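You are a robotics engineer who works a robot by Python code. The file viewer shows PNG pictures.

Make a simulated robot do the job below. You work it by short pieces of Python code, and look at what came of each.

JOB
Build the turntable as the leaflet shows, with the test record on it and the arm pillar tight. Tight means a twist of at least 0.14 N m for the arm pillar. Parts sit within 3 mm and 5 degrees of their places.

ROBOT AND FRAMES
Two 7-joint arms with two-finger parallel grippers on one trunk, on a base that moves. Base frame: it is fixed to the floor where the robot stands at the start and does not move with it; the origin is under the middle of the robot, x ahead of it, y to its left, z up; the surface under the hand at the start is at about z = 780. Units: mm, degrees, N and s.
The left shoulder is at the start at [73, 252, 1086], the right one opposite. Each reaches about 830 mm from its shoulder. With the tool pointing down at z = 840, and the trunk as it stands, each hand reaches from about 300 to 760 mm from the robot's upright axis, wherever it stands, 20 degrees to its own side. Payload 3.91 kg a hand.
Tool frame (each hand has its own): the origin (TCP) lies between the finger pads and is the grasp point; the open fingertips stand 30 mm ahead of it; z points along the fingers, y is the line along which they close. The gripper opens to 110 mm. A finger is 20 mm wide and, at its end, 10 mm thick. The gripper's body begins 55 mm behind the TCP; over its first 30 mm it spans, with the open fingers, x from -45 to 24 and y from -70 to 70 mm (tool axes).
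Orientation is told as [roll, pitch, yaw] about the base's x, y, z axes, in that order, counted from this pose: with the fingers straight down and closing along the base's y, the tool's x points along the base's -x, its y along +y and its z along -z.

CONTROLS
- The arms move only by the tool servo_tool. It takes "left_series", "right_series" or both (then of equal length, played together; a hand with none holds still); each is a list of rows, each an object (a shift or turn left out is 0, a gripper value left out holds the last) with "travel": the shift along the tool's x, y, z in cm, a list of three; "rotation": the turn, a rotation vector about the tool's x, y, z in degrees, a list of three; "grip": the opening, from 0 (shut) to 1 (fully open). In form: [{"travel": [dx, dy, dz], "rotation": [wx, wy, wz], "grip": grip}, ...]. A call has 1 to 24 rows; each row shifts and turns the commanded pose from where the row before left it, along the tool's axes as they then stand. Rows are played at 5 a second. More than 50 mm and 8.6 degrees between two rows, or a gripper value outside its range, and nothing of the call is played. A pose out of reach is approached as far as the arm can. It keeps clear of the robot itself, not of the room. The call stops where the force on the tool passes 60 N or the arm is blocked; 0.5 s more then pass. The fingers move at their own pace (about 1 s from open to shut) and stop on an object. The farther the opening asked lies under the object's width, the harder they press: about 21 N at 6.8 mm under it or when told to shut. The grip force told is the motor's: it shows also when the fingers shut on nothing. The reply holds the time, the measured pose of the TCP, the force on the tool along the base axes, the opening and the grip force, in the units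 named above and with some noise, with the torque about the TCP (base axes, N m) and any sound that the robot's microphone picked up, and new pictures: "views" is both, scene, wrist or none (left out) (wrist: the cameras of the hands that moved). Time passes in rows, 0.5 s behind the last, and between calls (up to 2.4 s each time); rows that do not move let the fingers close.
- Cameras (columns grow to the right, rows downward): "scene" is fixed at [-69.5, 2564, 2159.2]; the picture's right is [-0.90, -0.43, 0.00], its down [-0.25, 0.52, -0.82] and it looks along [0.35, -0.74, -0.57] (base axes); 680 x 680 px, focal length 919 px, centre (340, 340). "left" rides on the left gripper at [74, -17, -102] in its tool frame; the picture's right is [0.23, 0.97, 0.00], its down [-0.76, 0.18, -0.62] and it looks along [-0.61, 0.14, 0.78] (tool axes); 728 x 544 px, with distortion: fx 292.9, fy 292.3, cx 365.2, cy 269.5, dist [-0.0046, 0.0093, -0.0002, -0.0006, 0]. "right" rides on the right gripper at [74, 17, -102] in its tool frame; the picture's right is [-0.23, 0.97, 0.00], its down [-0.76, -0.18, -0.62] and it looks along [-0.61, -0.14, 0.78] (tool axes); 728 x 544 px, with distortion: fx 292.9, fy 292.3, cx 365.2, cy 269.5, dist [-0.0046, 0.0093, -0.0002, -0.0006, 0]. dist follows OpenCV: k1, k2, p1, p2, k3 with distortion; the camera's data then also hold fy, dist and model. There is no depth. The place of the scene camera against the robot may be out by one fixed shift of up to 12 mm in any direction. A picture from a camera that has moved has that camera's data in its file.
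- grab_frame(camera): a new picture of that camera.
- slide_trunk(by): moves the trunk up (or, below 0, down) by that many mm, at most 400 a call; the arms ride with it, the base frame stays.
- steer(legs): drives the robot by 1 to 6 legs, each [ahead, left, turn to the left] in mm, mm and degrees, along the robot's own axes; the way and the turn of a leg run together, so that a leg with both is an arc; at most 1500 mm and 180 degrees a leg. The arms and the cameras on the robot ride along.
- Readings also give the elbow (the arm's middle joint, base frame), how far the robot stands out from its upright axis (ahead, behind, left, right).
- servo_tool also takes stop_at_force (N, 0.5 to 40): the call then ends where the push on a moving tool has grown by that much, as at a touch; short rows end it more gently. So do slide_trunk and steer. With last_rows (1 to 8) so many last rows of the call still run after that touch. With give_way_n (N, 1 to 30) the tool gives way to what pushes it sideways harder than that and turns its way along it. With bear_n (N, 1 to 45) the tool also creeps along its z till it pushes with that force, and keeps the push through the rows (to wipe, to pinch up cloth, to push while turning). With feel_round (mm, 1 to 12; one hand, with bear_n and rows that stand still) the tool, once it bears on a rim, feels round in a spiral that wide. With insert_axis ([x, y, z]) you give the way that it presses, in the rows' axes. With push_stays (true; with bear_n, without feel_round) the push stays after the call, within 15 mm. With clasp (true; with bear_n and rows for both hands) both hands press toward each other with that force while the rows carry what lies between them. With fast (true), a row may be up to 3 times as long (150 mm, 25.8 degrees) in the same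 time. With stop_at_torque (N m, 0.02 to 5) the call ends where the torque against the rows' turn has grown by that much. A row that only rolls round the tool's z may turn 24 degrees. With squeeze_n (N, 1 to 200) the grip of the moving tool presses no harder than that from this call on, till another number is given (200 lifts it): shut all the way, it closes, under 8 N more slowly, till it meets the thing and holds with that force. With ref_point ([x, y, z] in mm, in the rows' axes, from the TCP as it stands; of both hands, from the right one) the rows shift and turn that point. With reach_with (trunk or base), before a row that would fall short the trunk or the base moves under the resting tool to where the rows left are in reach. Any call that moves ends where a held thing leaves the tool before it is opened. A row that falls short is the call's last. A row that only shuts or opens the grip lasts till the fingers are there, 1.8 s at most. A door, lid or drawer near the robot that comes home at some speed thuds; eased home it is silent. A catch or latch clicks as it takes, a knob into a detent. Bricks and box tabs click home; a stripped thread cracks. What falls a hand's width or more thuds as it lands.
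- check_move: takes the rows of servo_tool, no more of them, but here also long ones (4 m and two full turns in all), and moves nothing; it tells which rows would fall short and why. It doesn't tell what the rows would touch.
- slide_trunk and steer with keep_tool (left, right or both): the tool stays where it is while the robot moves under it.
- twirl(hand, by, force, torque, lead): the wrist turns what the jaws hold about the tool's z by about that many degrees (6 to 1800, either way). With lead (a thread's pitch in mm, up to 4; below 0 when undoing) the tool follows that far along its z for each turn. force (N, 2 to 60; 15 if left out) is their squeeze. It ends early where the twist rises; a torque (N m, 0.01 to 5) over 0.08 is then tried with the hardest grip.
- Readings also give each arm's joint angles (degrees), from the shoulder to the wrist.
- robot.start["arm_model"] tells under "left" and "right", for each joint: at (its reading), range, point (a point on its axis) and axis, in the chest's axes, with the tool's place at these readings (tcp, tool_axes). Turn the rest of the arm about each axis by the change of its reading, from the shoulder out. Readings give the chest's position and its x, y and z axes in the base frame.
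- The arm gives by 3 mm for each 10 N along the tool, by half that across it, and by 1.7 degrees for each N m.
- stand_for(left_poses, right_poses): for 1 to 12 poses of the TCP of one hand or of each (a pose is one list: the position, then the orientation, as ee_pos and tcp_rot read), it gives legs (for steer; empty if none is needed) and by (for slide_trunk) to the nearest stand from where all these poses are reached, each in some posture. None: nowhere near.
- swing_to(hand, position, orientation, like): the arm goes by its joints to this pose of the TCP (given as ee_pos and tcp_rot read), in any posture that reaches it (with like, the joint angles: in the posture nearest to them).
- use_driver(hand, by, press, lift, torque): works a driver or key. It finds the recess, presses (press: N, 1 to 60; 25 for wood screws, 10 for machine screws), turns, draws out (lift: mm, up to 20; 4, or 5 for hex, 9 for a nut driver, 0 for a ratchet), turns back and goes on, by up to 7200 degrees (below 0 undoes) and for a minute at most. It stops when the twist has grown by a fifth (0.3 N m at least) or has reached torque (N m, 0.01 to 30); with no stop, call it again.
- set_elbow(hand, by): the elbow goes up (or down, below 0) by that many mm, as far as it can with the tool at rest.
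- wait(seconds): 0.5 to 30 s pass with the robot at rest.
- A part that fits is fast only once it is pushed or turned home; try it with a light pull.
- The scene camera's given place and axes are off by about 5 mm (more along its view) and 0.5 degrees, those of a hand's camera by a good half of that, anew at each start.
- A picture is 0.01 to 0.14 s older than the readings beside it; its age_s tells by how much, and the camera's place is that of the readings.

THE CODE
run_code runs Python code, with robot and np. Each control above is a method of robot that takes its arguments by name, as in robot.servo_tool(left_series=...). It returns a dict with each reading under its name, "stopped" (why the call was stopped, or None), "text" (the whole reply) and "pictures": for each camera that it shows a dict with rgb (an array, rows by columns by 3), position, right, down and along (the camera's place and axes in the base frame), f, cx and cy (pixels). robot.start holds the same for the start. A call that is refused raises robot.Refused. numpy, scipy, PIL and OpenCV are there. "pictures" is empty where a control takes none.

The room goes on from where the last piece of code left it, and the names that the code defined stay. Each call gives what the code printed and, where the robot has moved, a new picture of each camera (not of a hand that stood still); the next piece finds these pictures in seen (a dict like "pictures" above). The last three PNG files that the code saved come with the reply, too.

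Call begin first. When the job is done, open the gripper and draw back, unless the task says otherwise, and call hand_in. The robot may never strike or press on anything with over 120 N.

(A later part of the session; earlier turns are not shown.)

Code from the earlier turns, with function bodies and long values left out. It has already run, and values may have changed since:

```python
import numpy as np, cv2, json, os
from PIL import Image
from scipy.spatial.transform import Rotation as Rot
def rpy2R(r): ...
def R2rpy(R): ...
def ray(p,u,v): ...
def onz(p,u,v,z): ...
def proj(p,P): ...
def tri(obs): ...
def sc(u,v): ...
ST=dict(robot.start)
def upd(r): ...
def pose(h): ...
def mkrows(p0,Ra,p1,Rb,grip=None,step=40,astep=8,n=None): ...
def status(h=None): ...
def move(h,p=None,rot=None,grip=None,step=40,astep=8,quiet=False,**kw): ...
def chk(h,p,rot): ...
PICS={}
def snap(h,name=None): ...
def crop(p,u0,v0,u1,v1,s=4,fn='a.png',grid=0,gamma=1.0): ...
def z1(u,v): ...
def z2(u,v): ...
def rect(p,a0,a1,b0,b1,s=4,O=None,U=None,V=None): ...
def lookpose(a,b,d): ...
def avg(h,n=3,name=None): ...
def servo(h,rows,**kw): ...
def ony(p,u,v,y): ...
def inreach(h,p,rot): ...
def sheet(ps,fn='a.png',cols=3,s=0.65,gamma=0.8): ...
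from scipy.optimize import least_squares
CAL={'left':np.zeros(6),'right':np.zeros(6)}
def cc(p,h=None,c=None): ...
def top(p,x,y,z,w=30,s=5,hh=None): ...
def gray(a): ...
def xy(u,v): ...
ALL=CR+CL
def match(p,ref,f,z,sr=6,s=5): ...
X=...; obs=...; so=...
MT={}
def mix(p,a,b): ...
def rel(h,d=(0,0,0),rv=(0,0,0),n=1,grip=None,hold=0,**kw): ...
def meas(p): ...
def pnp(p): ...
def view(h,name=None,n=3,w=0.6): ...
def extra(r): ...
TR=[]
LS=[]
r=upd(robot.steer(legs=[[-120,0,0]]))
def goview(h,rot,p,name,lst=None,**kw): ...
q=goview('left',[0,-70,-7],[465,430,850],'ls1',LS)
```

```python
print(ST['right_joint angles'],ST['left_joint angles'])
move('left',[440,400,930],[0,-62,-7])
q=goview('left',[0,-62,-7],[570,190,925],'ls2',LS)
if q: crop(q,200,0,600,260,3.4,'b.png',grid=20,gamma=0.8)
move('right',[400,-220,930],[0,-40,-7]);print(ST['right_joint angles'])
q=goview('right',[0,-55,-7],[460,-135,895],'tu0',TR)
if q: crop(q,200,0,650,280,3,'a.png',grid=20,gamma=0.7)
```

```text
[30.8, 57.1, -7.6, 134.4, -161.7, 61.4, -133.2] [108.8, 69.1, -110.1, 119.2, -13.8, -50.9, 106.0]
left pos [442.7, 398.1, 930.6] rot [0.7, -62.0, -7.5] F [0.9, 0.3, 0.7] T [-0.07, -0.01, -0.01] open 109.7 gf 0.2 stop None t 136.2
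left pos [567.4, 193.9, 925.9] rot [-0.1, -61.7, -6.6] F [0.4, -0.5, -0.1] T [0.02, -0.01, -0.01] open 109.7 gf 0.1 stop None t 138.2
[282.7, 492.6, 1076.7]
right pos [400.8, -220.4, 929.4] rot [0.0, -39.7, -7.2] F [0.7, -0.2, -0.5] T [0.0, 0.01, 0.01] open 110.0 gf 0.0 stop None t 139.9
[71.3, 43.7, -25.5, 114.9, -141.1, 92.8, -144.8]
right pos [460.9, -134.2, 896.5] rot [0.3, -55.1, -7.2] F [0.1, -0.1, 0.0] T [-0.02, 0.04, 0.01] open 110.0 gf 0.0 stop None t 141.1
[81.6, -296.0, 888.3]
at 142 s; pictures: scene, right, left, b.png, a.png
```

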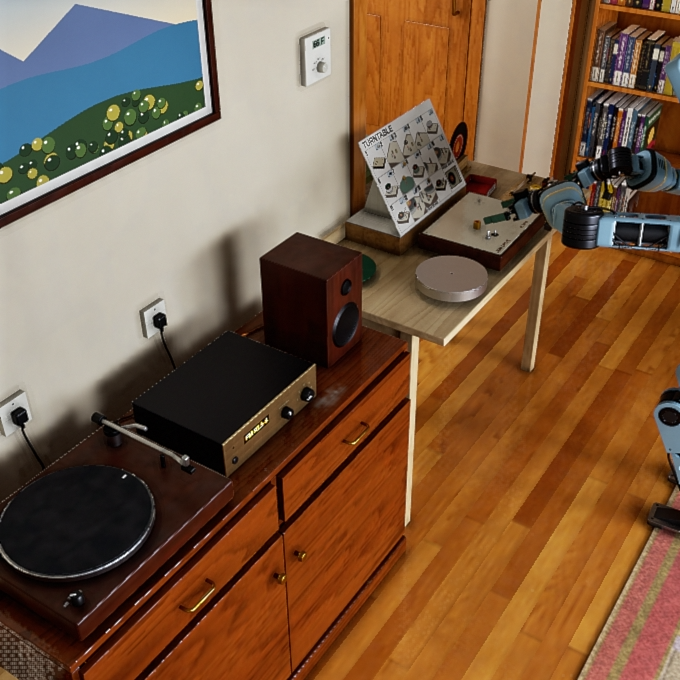

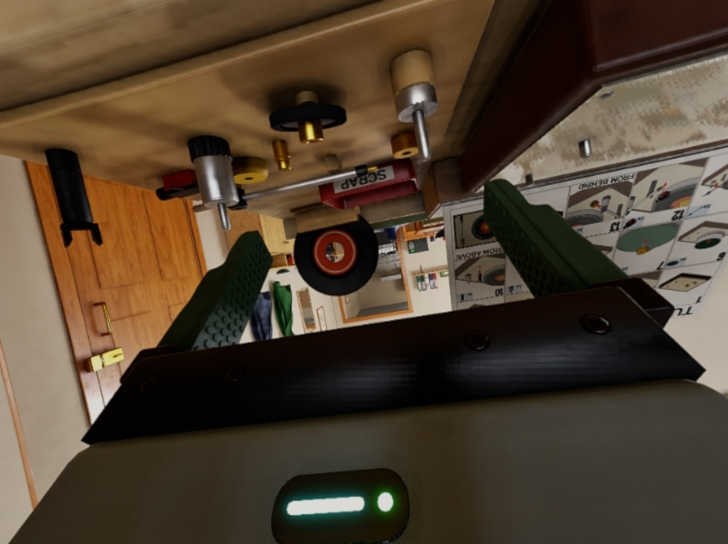

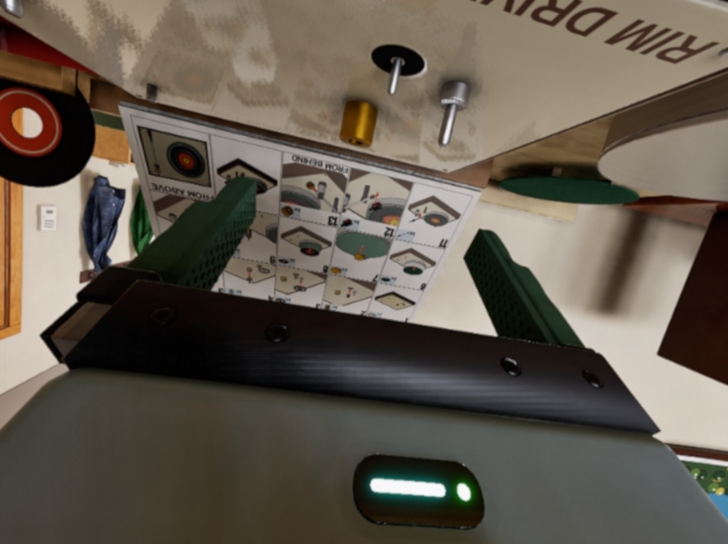

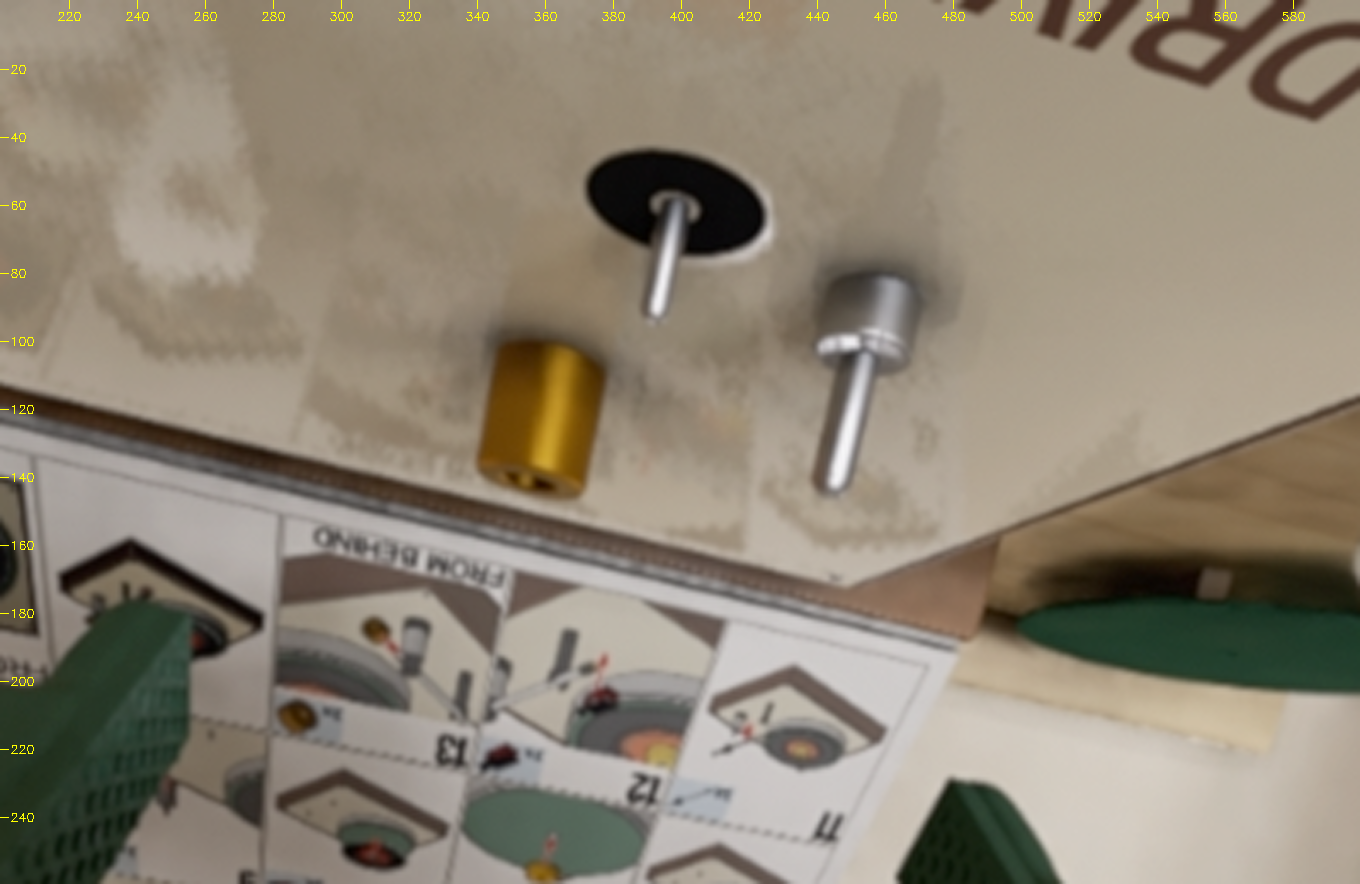

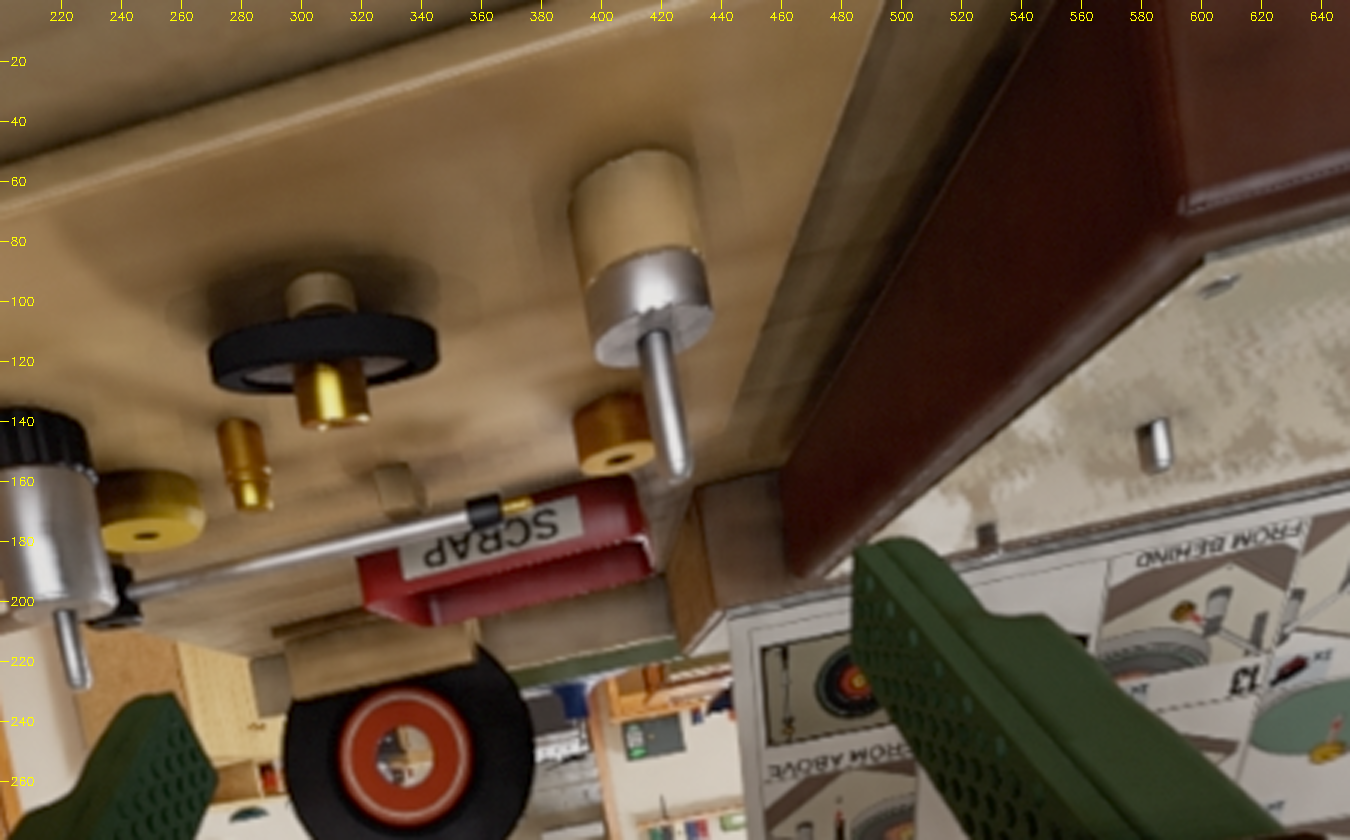

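```python
def s95(u,v): return ((u%692)/.95,(v%361)/.95)
ts0,ts2,tu0=PICS['ts0'],PICS['ts2'],PICS['tu0']
def c3(u,v,u0=150,v0=20,s=3): return (u0+(u+.5)/s-.5,v0+(v+.5)/s-.5)
PT={}
def T_(n,o): X,e=tri(o);PT[n]=X;print(n,X,e)
T_('pulley',[(TR[0],*s95(346,207)),(TR[1],*s95(1034,127)),(TR[2],*s95(384,538)),(TR[3],*s95(985,603)),(ts0,*c3(656,378)),(ts2,*c3(884,262)),(tu0,*c3(254,506,200,0))])
T_('idler',[(TR[0],*s95(383,149)),(TR[1],*s95(1079,38)),(TR[2],*s95(364,486)),(TR[3],*s95(1012,548)),(ts0,*c3(770,252)),(tu0,*c3(335,423,200,0))])
T_('spindle',[(TR[0],*s95(506,112)),(TR[3],*s95(1108,512)),(ts0,*c3(1097,248)),(tu0,*c3(681,474,200,0))])
T_('adapter',[(TR[0],*s95(305,237)),(TR[1],*s95(987,173)),(TR[2],*s95(384,572)),(tu0,*c3(147,536,200,0))])
T_('pillar',[(TR[0],*s95(274,218)),(TR[1],*s95(938,114)),(TR[2],*s95(339,606)),(ts0,*c3(508,491)),(ts2,*c3(737,462)),(tu0,*c3(81,685,200,0))])
T_('weight',[(TR[1],*s95(1180,165)),(TR[2],*s95(539,441)),(TR[3],*s95(1111,632)),(ts0,*c3(959,382)),(tu0,*c3(621,459,200,0))])
T_('hub',[(TR[0],*s95(279,286)),(TR[1],*s95(957,235)),(ts0,*c3(478,540))])
T_('armtip',[(TR[0],*s95(438,255)),(TR[1],*s95(1141,196)),(TR[2],*s95(515,493)),(ts0,*c3(871,434)),(ts2,*c3(1087,266)),(tu0,*c3(532,503,200,0))])
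T_('rest',[(ts0,*c3(152,452)),(ts2,*c3(322,457)),(TR[0],*s95(138,184)),(TR[1],*s95(776,73))])
def side(p,x,y,z0,z1,w=25,s=8,gamma=0.7,lab=5):
    d=np.array([x,y,0])-np.array([*p['position'][:2],0]);d/=np.linalg.norm(d);U=np.array([d[1],-d[0],0])
    a=rect(p,-w,w,z0,z1,s,np.array([x,y,0.]),U,np.array([0,0,1.]));a=(255*(a/255.)**gamma).astype(np.uint8).copy()
    for z in range(int(np.ceil(z0/lab)*lab),int(z1),lab):
        v=int((z1-z)*s);cv2.line(a,(0,v),(12,v),(0,255,255),1);cv2.putText(a,str(z),(14,v+4),0,0.4,(0,255,255),1)
        for t in range(-int(w//5)*5,int(w),5): cv2.circle(a,(int((t+w)*s),v),1,(0,255,255) if t else (255,0,0),-1)
    return a
def save(ims,fn='a.png',cols=None):
    cols=cols or len(ims);H=max(i.shape[0] for i in ims);rows=[]
    ims=[np.pad(i,((0,H-i.shape[0]+2),(0,2),(0,0))) for i in ims]
    for k in range(0,len(ims),cols): rows.append(np.hstack(ims[k:k+cols]))
    W=max(r.shape[1] for r in rows)
    Image.fromarray(np.vstack([np.pad(r,((0,0),(0,W-r.shape[1]),(0,0))) for r in rows])).save(fn)
save([side(ts2,*PT['pulley'][:2],775,875,15),side(tu0,*PT['idler'][:2],775,875,30),side(tu0,*PT['spindle'][:2],775,875,20),side(tu0,*PT['adapter'][:2],775,875,22)],'a.png')
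save([side(ts2,*PT['pillar'][:2],775,875,22),side(ts2,*PT['rest'][:2],775,875,20),side(tu0,*PT['weight'][:2],775,875,20),side(ts2,*PT['hub'][:2],775,875,22)],'b.png')
```

```text
pulley [ 563.31 -215.58  809.99] [0.64, 1.01, 1.64, 2.53, 2.16, 1.52, 0.55]
idler [ 528.4  -174.17  810.55] [0.72, 0.92, 1.03, 1.54, 1.16, 0.7]
spindle [ 521.81 -104.37  843.55] [1.28, 1.22, 1.42, 1.2]
adapter [ 584.99 -264.3   800.33] [0.88, 0.68, 0.77, 0.68]
pillar [ 531.74 -257.06  852.39] [1.18, 1.07, 0.83, 1.21, 0.12, 0.92]
weight [ 629.07 -120.7   804.87] [0.75, 1.16, 2.41, 1.74, 0.41]
hub [ 621.38 -309.9   814.72] [0.37, 0.78, 0.71]
armtip [ 643.6  -153.16  807.21] [0.32, 0.85, 0.73, 1.3, 1.09, 0.91]
rest [ 484.84 -333.07  838.64] [2.12, 0.9, 1.28, 2.07]
at 142 s; pictures: a.png, b.png
```

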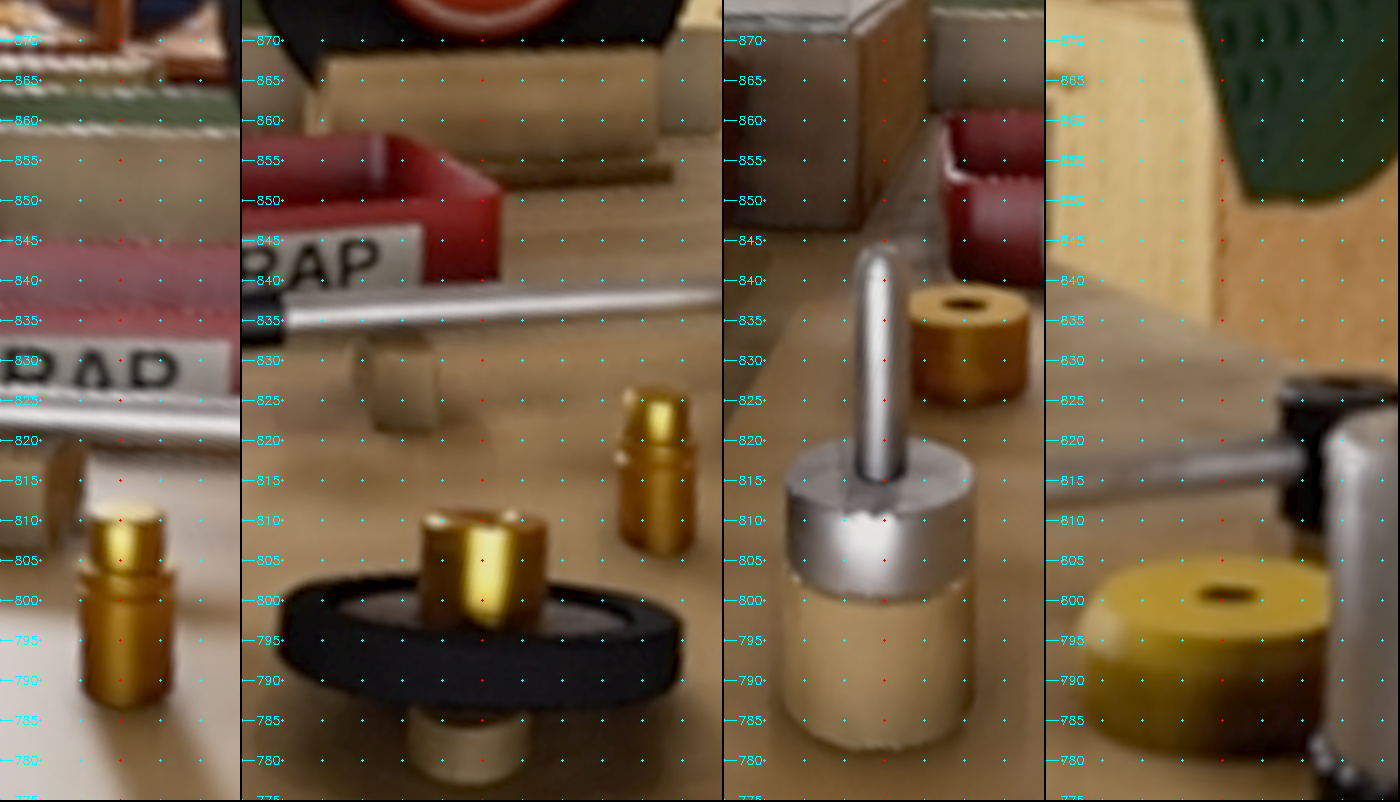

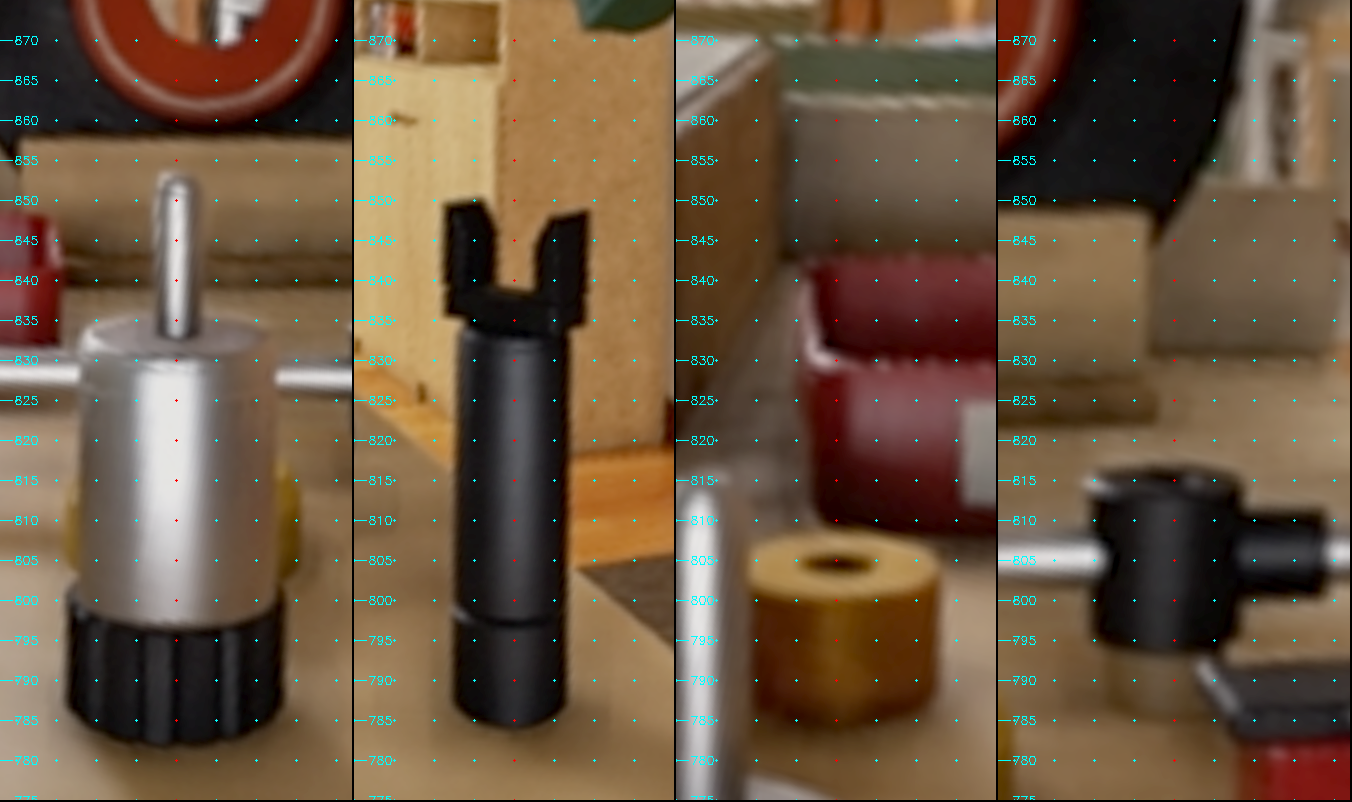

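```python
A2=[mix(p,.5,.5) for p in ALL]
def tweak(q,d):
    q=dict(q);q['position']=q['position']+d[:3];Rr=Rot.from_rotvec(np.radians(d[3:])).as_matrix()
    for k in('right','down','along'): q[k]=Rr@q[k]
    return q
NV=len(A2)
def res3(x,full=False):
    c={'right':x[:6],'left':x[6:12]};X=x[12:30].reshape(-1,3);D=x[30:].reshape(-1,6)
    Q=[tweak(cc(p,c=c[p['hand']]),D[k]) for k,p in enumerate(A2)]
    e=np.array([proj(Q[k],X[j])-uv for k,j,uv in obs])
    if full: return e,Q
    return np.r_[e.ravel()/0.15,x[:3]/2.5,x[3:6]/.3,x[6:9]/2.5,x[9:12]/.3,(D[:,:3]/.5).ravel(),(D[:,3:]/.07).ravel(),(X[1:,2]-X[1:,2].mean())/0.05]
s3=least_squares(res3,np.r_[CAL['right'],CAL['left'],X.ravel() if X.shape==(6,3) else so.x[12:],np.zeros(6*NV)],loss='soft_l1',f_scale=2)
e,Q=res3(s3.x,1);print(e.std(),s3.x[:12],s3.x[12:30].reshape(-1,3),s3.x[30:].reshape(-1,6).std(0))
print(np.sqrt(np.diag(np.linalg.inv(s3.jac.T@s3.jac)))[:15])
CAL['right']=s3.x[:6];CAL['left']=s3.x[6:12];FX=s3.x[12:30].reshape(-1,3);zp=FX[1:,2].mean();QQ=Q;REF=Q[7]
def dots(a,w,s,step=5,col=(0,255,255)):
    a=a.copy();H,W=a.shape[:2]
    for i in np.arange(-(w//step)*step,w,step):
        for j in np.arange(-(w//step)*step,w,step):
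            cv2.circle(a,(int(W/2+i*s),int(H/2+j*s)),1,(255,0,0) if i==0 and j==0 else col,-1)
    return a
def gam(a,g=0.7): return (255*(a/255.)**g).astype(np.uint8)
ls2=cc(PICS['ls2'])
save([side(ls2,584.2,189,835,885,16,10),side(ls2,597,221,835,885,16,10),side(ls2,649,172,835,885,18,10),side(cc(tu0),598,6,835,885,14,10)],'a.png')
save([dots(gam(top(Q[k],620,190,zp+24,55,4)),55,4,10) for k in (0,1,5,7,10,12)],'b.png',3)
```

```text
0.028626163101917353 [-1.31 -0.61  2.97  0.01 -0.03 -0.06 -2.39  1.25  2.14  0.06  0.05  0.1 ] [[584.   188.97 840.21]
 [542.49 264.34 839.89]
 [538.29 230.2  839.89]
 [537.02 211.97 839.9 ]
 [526.87 104.24 839.89]
 [524.89  78.93 839.9 ]] [0.26 0.3  0.27 0.02 0.02 0.03]
[0.55 0.66 0.93 0.11 0.13 0.13 0.56 0.67 0.97 0.13 0.13 0.14 0.3  0.33
 0.57]
at 142 s; pictures: a.png, b.png
```

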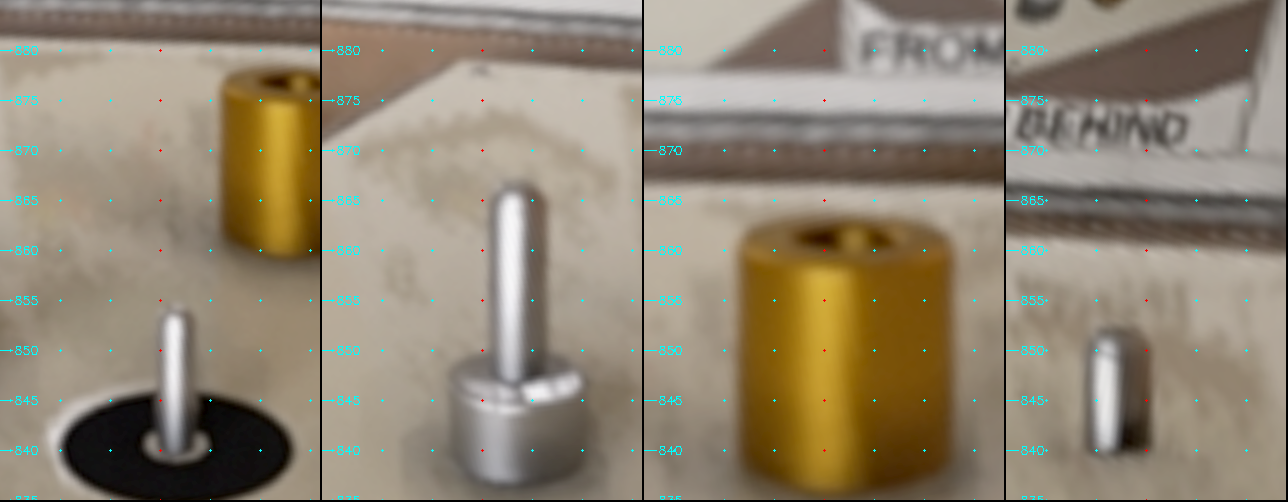

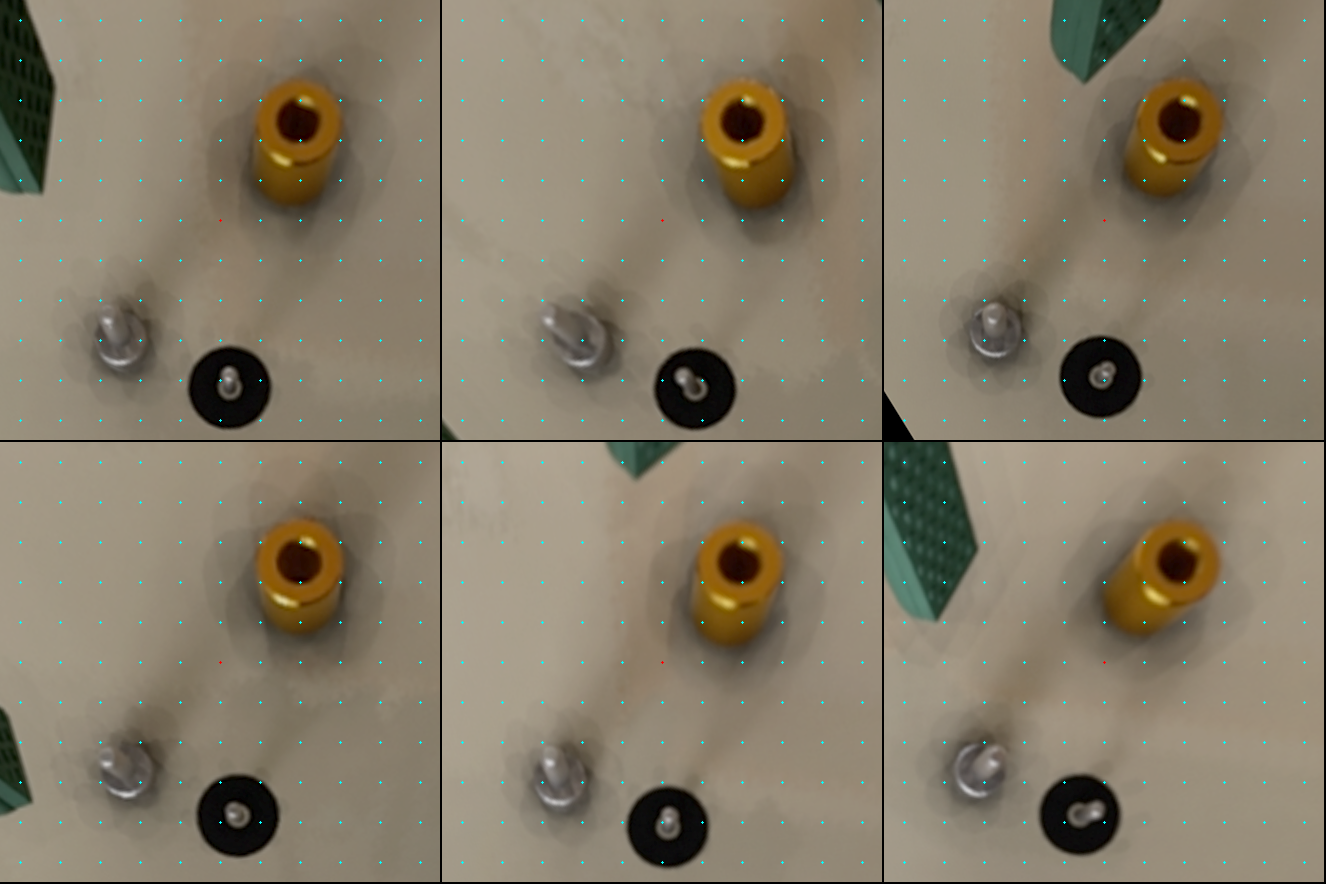

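```python
from scipy.ndimage import map_coordinates,gaussian_filter
def basis(ax):
    ax=np.array(ax,float);ax/=np.linalg.norm(ax);a=np.cross(ax,[0,1,0]) if abs(ax[1])<.9 else np.cross(ax,[1,0,0]);a/=np.linalg.norm(a);return a,np.cross(ax,a)
def circ(c,r,ax=(0,0,1),n=72,th=None):
    a,b=basis(ax);th=np.linspace(0,2*np.pi,n,endpoint=False) if th is None else th
    return np.array(c)+r*(np.outer(np.cos(th),a)+np.outer(np.sin(th),b))
def edges(p,c,r,ax=(0,0,1),sr=3,n=72,pol=0,minG=4,sel=None,chan=None):
    P=circ(c,r,ax,n);uv=proj(p,P);t=np.roll(uv,-1,0)-np.roll(uv,1,0);nn=np.stack([t[:,1],-t[:,0]],1);nn/=np.linalg.norm(nn,axis=1)[:,None]
    nn*=np.sign(((uv-proj(p,c))*nn).sum(1))[:,None]
    ss=np.arange(-sr,sr+.01,.25);S_=uv[:,None,:]+ss[None,:,None]*nn[:,None,:]
    im=p['rgb'].astype(float)
    if chan is not None: im=(im@np.array(chan,float))[...,None]
    I=np.stack([map_coordinates(gaussian_filter(im[...,k],.6),[S_[...,1],S_[...,0]],order=3,mode='nearest',prefilter=True) for k in range(im.shape[2])],-1)
    G=np.gradient(I,.25,axis=1);g=np.linalg.norm(G,axis=2)/np.sqrt(G.shape[2]) if pol==0 else pol*G.mean(2)
    out=[]
    for i in range(n):
        if sel is not None and not sel(P[i],uv[i]): continue
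        if not(2<uv[i,0]<725 and 2<uv[i,1]<541): continue
        j=g[i].argmax()
        if 0<j<len(ss)-1 and g[i,j]>minG:
            d=.5*(g[i,j-1]-g[i,j+1])/(g[i,j-1]-2*g[i,j]+g[i,j+1]);out.append((i,uv[i]+(ss[j]+d*.25)*nn[i],nn[i]))
    return out
def fitc(ps,c,r,ax=(0,0,1),free='xyzr',sr=3,n=72,its=3,verb=True,**kw):
    x=np.r_[c,r].astype(float);ii=['xyzr'.index(k) for k in free]
    for it in range(its):
        E=[edges(p,x[:3],x[3],ax,sr if it==0 else min(sr,2),n,**kw) for p in ps]
        def f(v):
            y=x.copy();y[ii]=v;P=circ(y[:3],y[3],ax,n);o=[]
            for p,e in zip(ps,E):
                if not e: continue
                uv=proj(p,P);o+=[(uv[i]-q)@m for i,q,m in e]
            return np.array(o)
        s=least_squares(f,x[ii],loss='cauchy',f_scale=.3);x[ii]=s.x
    if verb: print('circle',x,'n',len(s.fun),'med',round(float(np.median(abs(s.fun))),2))
    return x
def draw(p,curves,c,w=40,s=8,g=0.7):
    u,v=proj(p,c) if len(c)==3 else c
    u0,v0=int(u-w),int(v-w)
    M=np.array([[s,0,-u0*s+(s-1)/2],[0,s,-v0*s+(s-1)/2]],float)
    a=gam(cv2.warpAffine(p['rgb'],M,(2*w*s,2*w*s),flags=cv2.INTER_CUBIC),g).copy()
    for k,C in enumerate(curves):
        for q in np.atleast_2d(proj(p,C)): cv2.circle(a,(int(round(q[0]*s+M[0,2])),int(round(q[1]*s+M[1,2]))),1,[(0,255,255),(255,0,0),(0,255,0),(255,0,255)][k%4],-1)
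    return np.ascontiguousarray(a[::-1,::-1])
b=fitc(QQ,[644.7,170.5,862],5.3,pol=1)
b2=fitc(QQ,[644.7,170.5,862],10.7,chan=[-.5,0,1],pol=1,sel=lambda P,uv:P[0]>643)
m=fitc(QQ,[584,189,840.2],11.5,pol=1)
save([draw(QQ[k],[circ([595,218,840],7,n=24),circ([595,218,847],7,n=24),circ([595,218,866.5],2.5,n=12)],[595,218,850],28,6) for k in(0,1,2,3,5,6,7,12)],'a.png',4)
save([dots(gam(top(QQ[k],598,8,852,14,12)),14,12,2) for k in(0,1,2,3,6,7,8,9)],'b.png',4)
save([dots(gam(top(QQ[k],699,-10,852,14,12)),14,12,2) for k in(1,2,3,6,7,8,10,16)],'c.png',4)
```

```text
circle [645.96 170.32 861.68   5.48] n 1224 med 0.24
circle [645.92 170.11 861.1   10.77] n 726 med 0.18
circle [584.25 187.51 840.19  11.68] n 1220 med 0.1
at 142 s; pictures: a.png, b.png, c.png
```

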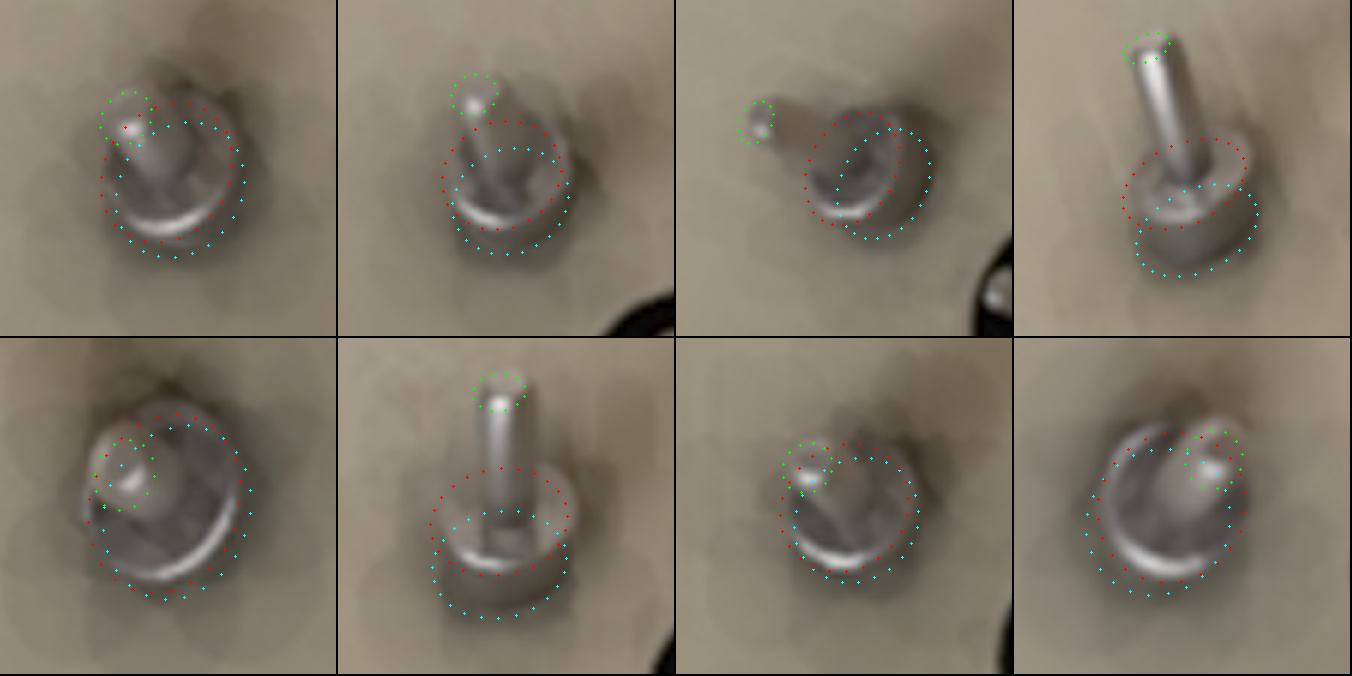

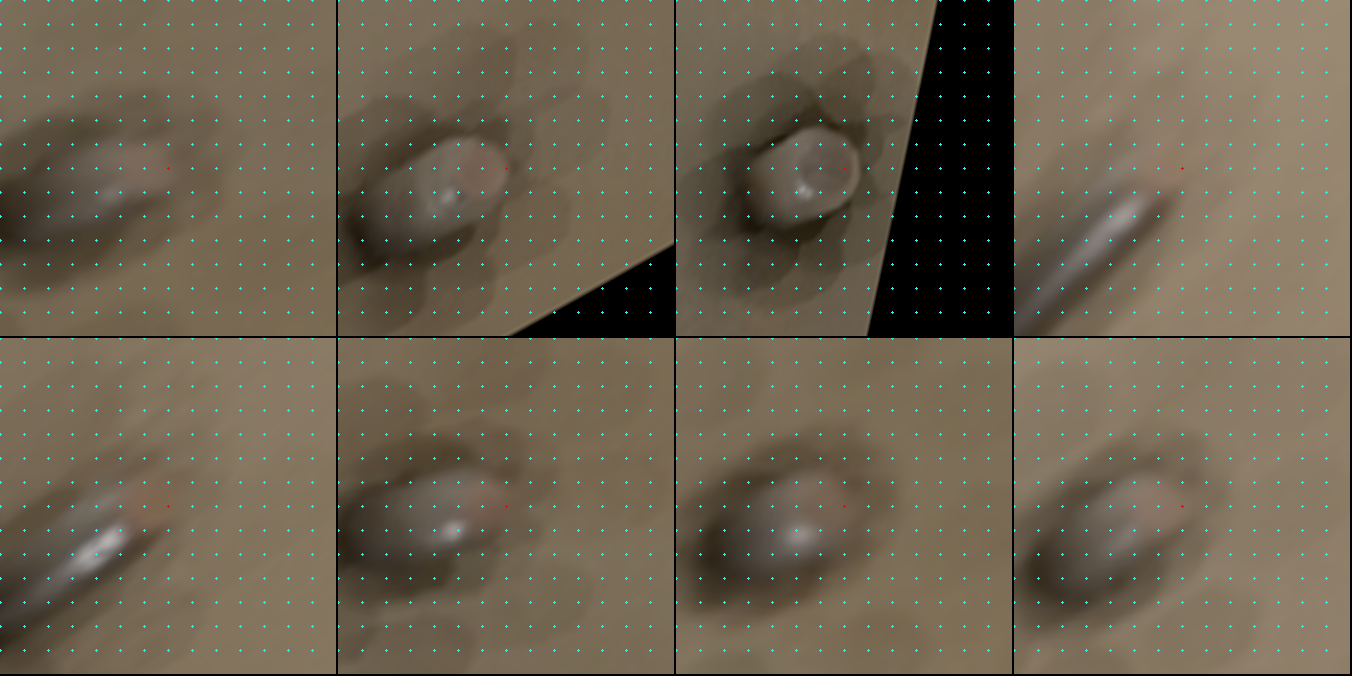

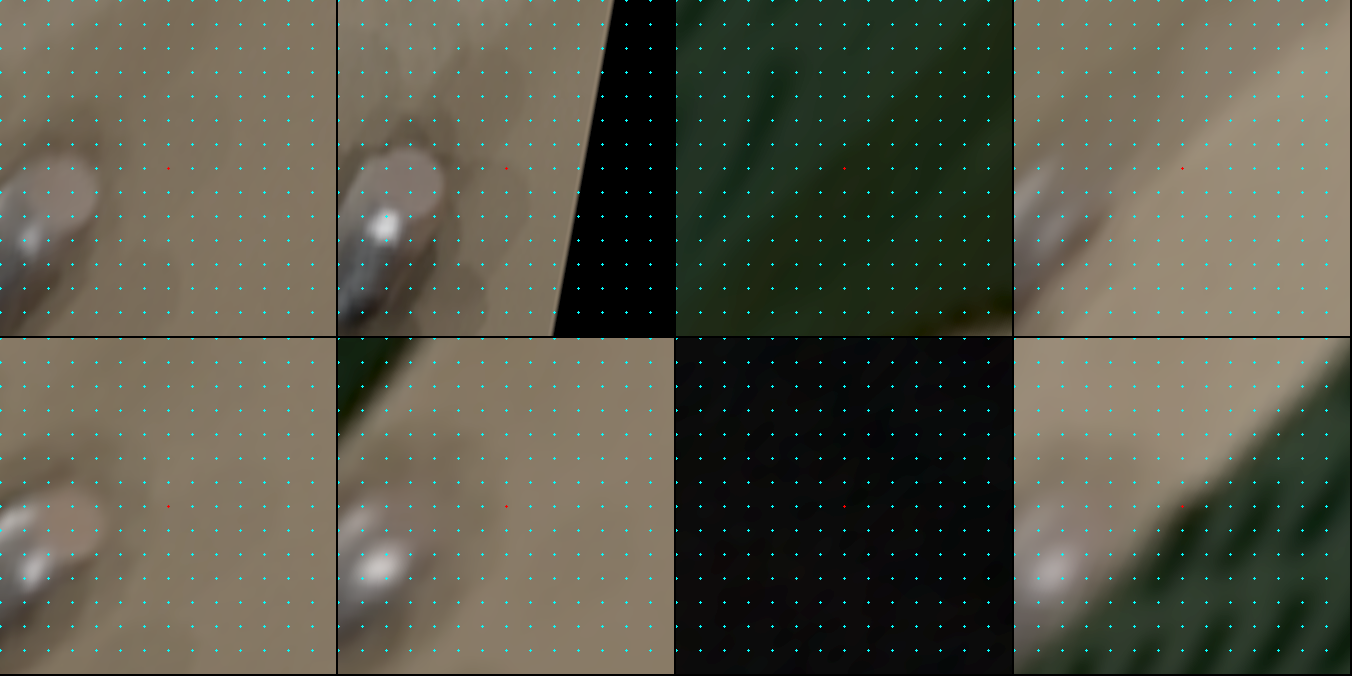

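```python
MOT=np.array([584.25,187.5]);BRG=np.array([645.95,170.3]);POST=np.array([595.6,217.9]);PEG=np.array([598,10.5]);STUD=np.array([696.5,-1.5])
move('left',[450,300,1020],[0,-40,-7],quiet=True);move('left',[300,490,1090],[0,0,-7])
move('right',[400,-150,980],[0,-30,-7],quiet=True);move('right',[270,-150,1040],[0,0,-7])
print(ST['right_joint angles'],ST['left_joint angles'],ST['right_elbow'])
r=upd(robot.steer(legs=[[320,0,0]]));extra(r);print(r['robot x, y, heading']);status()
```

```text
left pos [296.9, 488.2, 1093.4] rot [0.1, 0.1, -7.2] F [-0.2, 0.2, -0.6] T [0.0, 0.0, 0.0] open 109.7 gf 0.1 stop None t 145.0
right pos [266.6, -151.1, 1040.6] rot [0.0, 0.0, -6.9] F [0.4, 0.3, 0.4] T [0.0, 0.01, 0.03] open 110.0 gf 0.0 stop None t 148.2
[117.0, 51.3, -59.9, 114.4, -80.1, 115.8, -115.2] [151.7, 72.4, -90.8, 114.0, 111.6, -112.6, 45.7] [96.4, -365.5, 1090.0]
[173.2, 120.8, -6.7]
left pos [612.1, 452.9, 1093.7] rot [0.3, 0.3, -7.0] F [0.0, 0.1, -0.4] T [0.01, 0.03, 0.02] open 109.7 gf 0.0 stop None t 150.6
right pos [584.5, -187.2, 1038.6] rot [0.0, 0.1, -6.8] F [0.4, 0.2, -0.5] T [0.01, 0.04, -0.03] open 110.0 gf 0.0 stop None t 150.6
at 151 s; pictures: scene, right, left
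```

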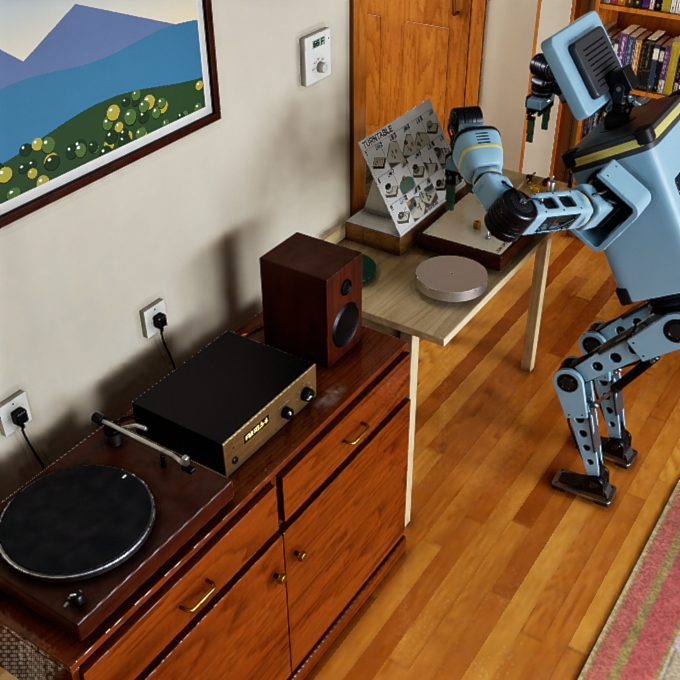

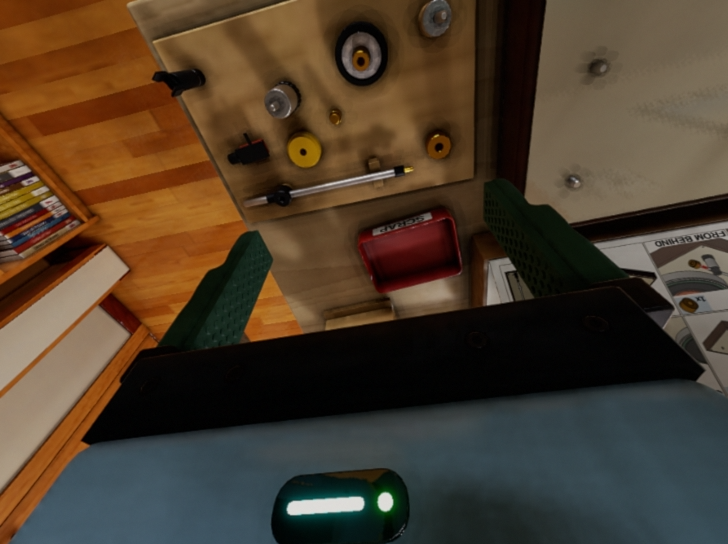

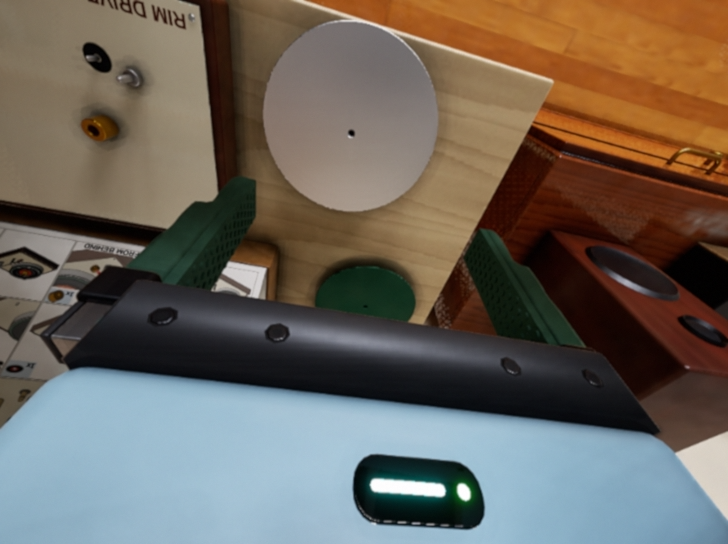

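```python
def tc(p):
    "the picture with its camera in the tool frame"
    h=p['hand'];t,M=MT[h];raw=p['raw'] if p.get('cal') else p
    q={k:v for k,v in raw.items()};q['position']=t.copy();q['right'],q['down'],q['along']=M.T
    return cc(q,h)
def tcp_of(p):
    "tool pose implied by a (refined) camera pose"
    q=tc(p);Mw=np.stack([p['right'],p['down'],p['along']],1);Mt=np.stack([q['right'],q['down'],q['along']],1)
    R=Mw@Mt.T;return p['position']-R@q['position'],R
def fingers(o,z0=0,z1=30):
    L=[]
    for s in(-1,1):
        y=s*o/2
        L+=[[x,y,z1] for x in np.linspace(-10,10,11)]+[[10,y,z] for z in np.linspace(z0,z1,11)]+[[10,y+s*t,z1] for t in np.linspace(0,10,6)]
    return np.array(L,float)
move('right',[*PT['pulley'][:2],880],[0,0,-7],grip=30/110)
q=view('right','pu0',w=1.0);print(ST['right_opening'])
x=fitc([q],[*PT['pulley'][:2],810.3],4.4,free='xy',sel=lambda P,uv:P[0]>562)
a1=draw(q,[circ([*x[:2],810.3],4.4,n=24),circ([*x[:2],788],6,n=24)],x[:3],35,8)
a2=draw(tc(q),[fingers(ST['right_opening'])],[0,0,15],70,4)
save([a1,a2])
```

```text
right pos [563.6, -216.0, 881.4] rot [0.0, -0.2, -6.8] F [-0.8, 0.0, -0.1] T [0.01, 0.03, -0.03] open 29.7 gf 0.1 stop None t 152.7
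29.7
circle [ 564.53 -216.82  810.3     4.4 ] n 47 med 0.21
at 154 s; pictures: scene, right, a.png
```

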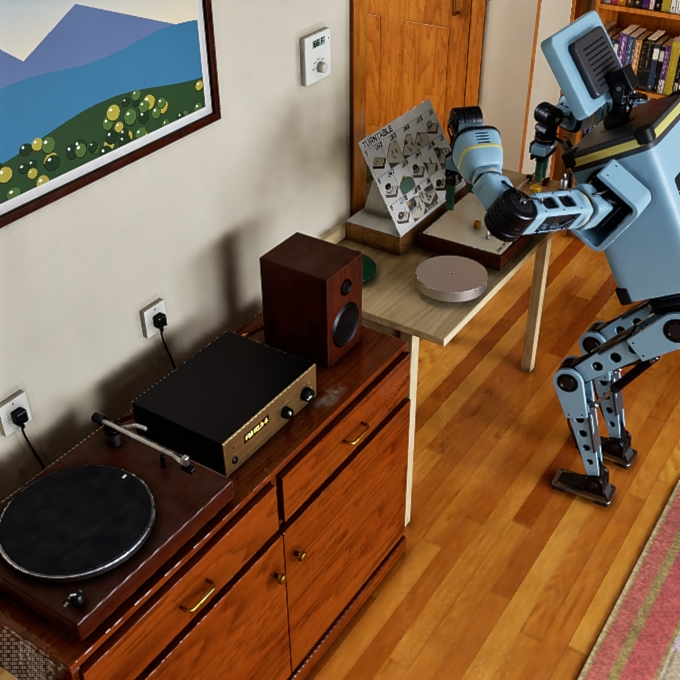

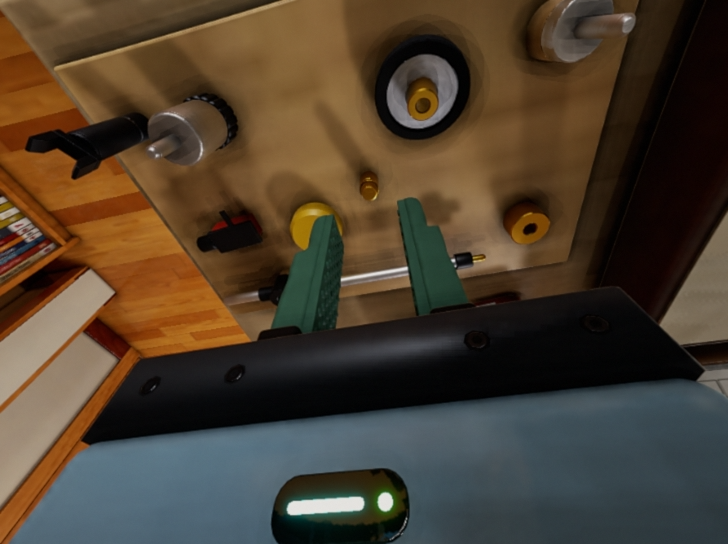

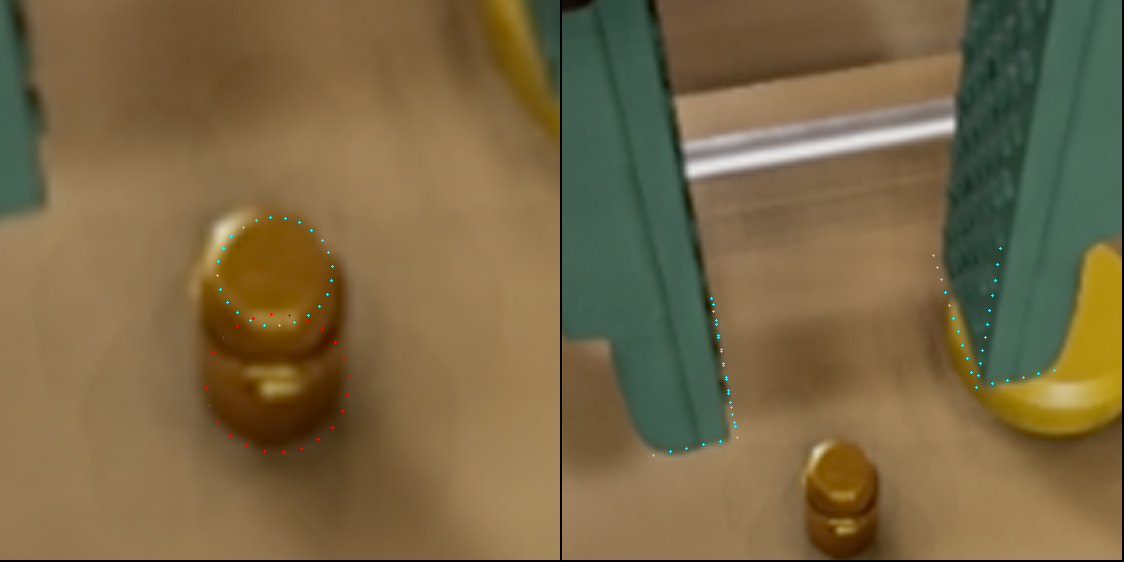

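```python
def here(h,q=None):
    q=q or view(h,n=1,w=0.5);return tcp_of(q)
def goto(h,p,rot,q=None,**kw):
    "move using the better pose estimate (mean of tool and camera readings)"
    p0,Ra=here(h,q);Rb=rot if np.shape(rot)==(3,3) else rpy2R(rot)
    rows=mkrows(p0,Ra,np.array(p,float),Rb,kw.pop('grip',None),kw.pop('step',30),kw.pop('astep',8))
    for i in range(0,len(rows),24):
        r=servo(h,rows[i:i+24],**kw)
        if r['stopped']: print('STOPPED',r['stopped']);break
    status(h);return r
goto('right',[564.3,-216.3,822.5],[0,0,-7],q,step=10,stop_at_force=4)
q=view('right','pu1');print(tcp_of(q)[0])
x=fitc([q],[564.3,-216.3,810.3],4.4,free='xy',sel=lambda P,uv:P[0]>562)
save([draw(q,[circ([*x[:2],810.3],4.4,n=24),circ([*x[:2],788],6,n=24)],x[:3],50,8)])
```

```text
right pos [564.0, -216.1, 823.1] rot [-0.1, 0.2, -7.0] F [-0.2, 0.0, -0.1] T [-0.03, -0.02, -0.05] open 29.7 gf 0.0 stop None t 156.5
[ 564.28 -216.53  823.32]
circle [ 563.98 -216.93  810.3     4.4 ] n 44 med 0.27
at 157 s; pictures: scene, right, a.png
```

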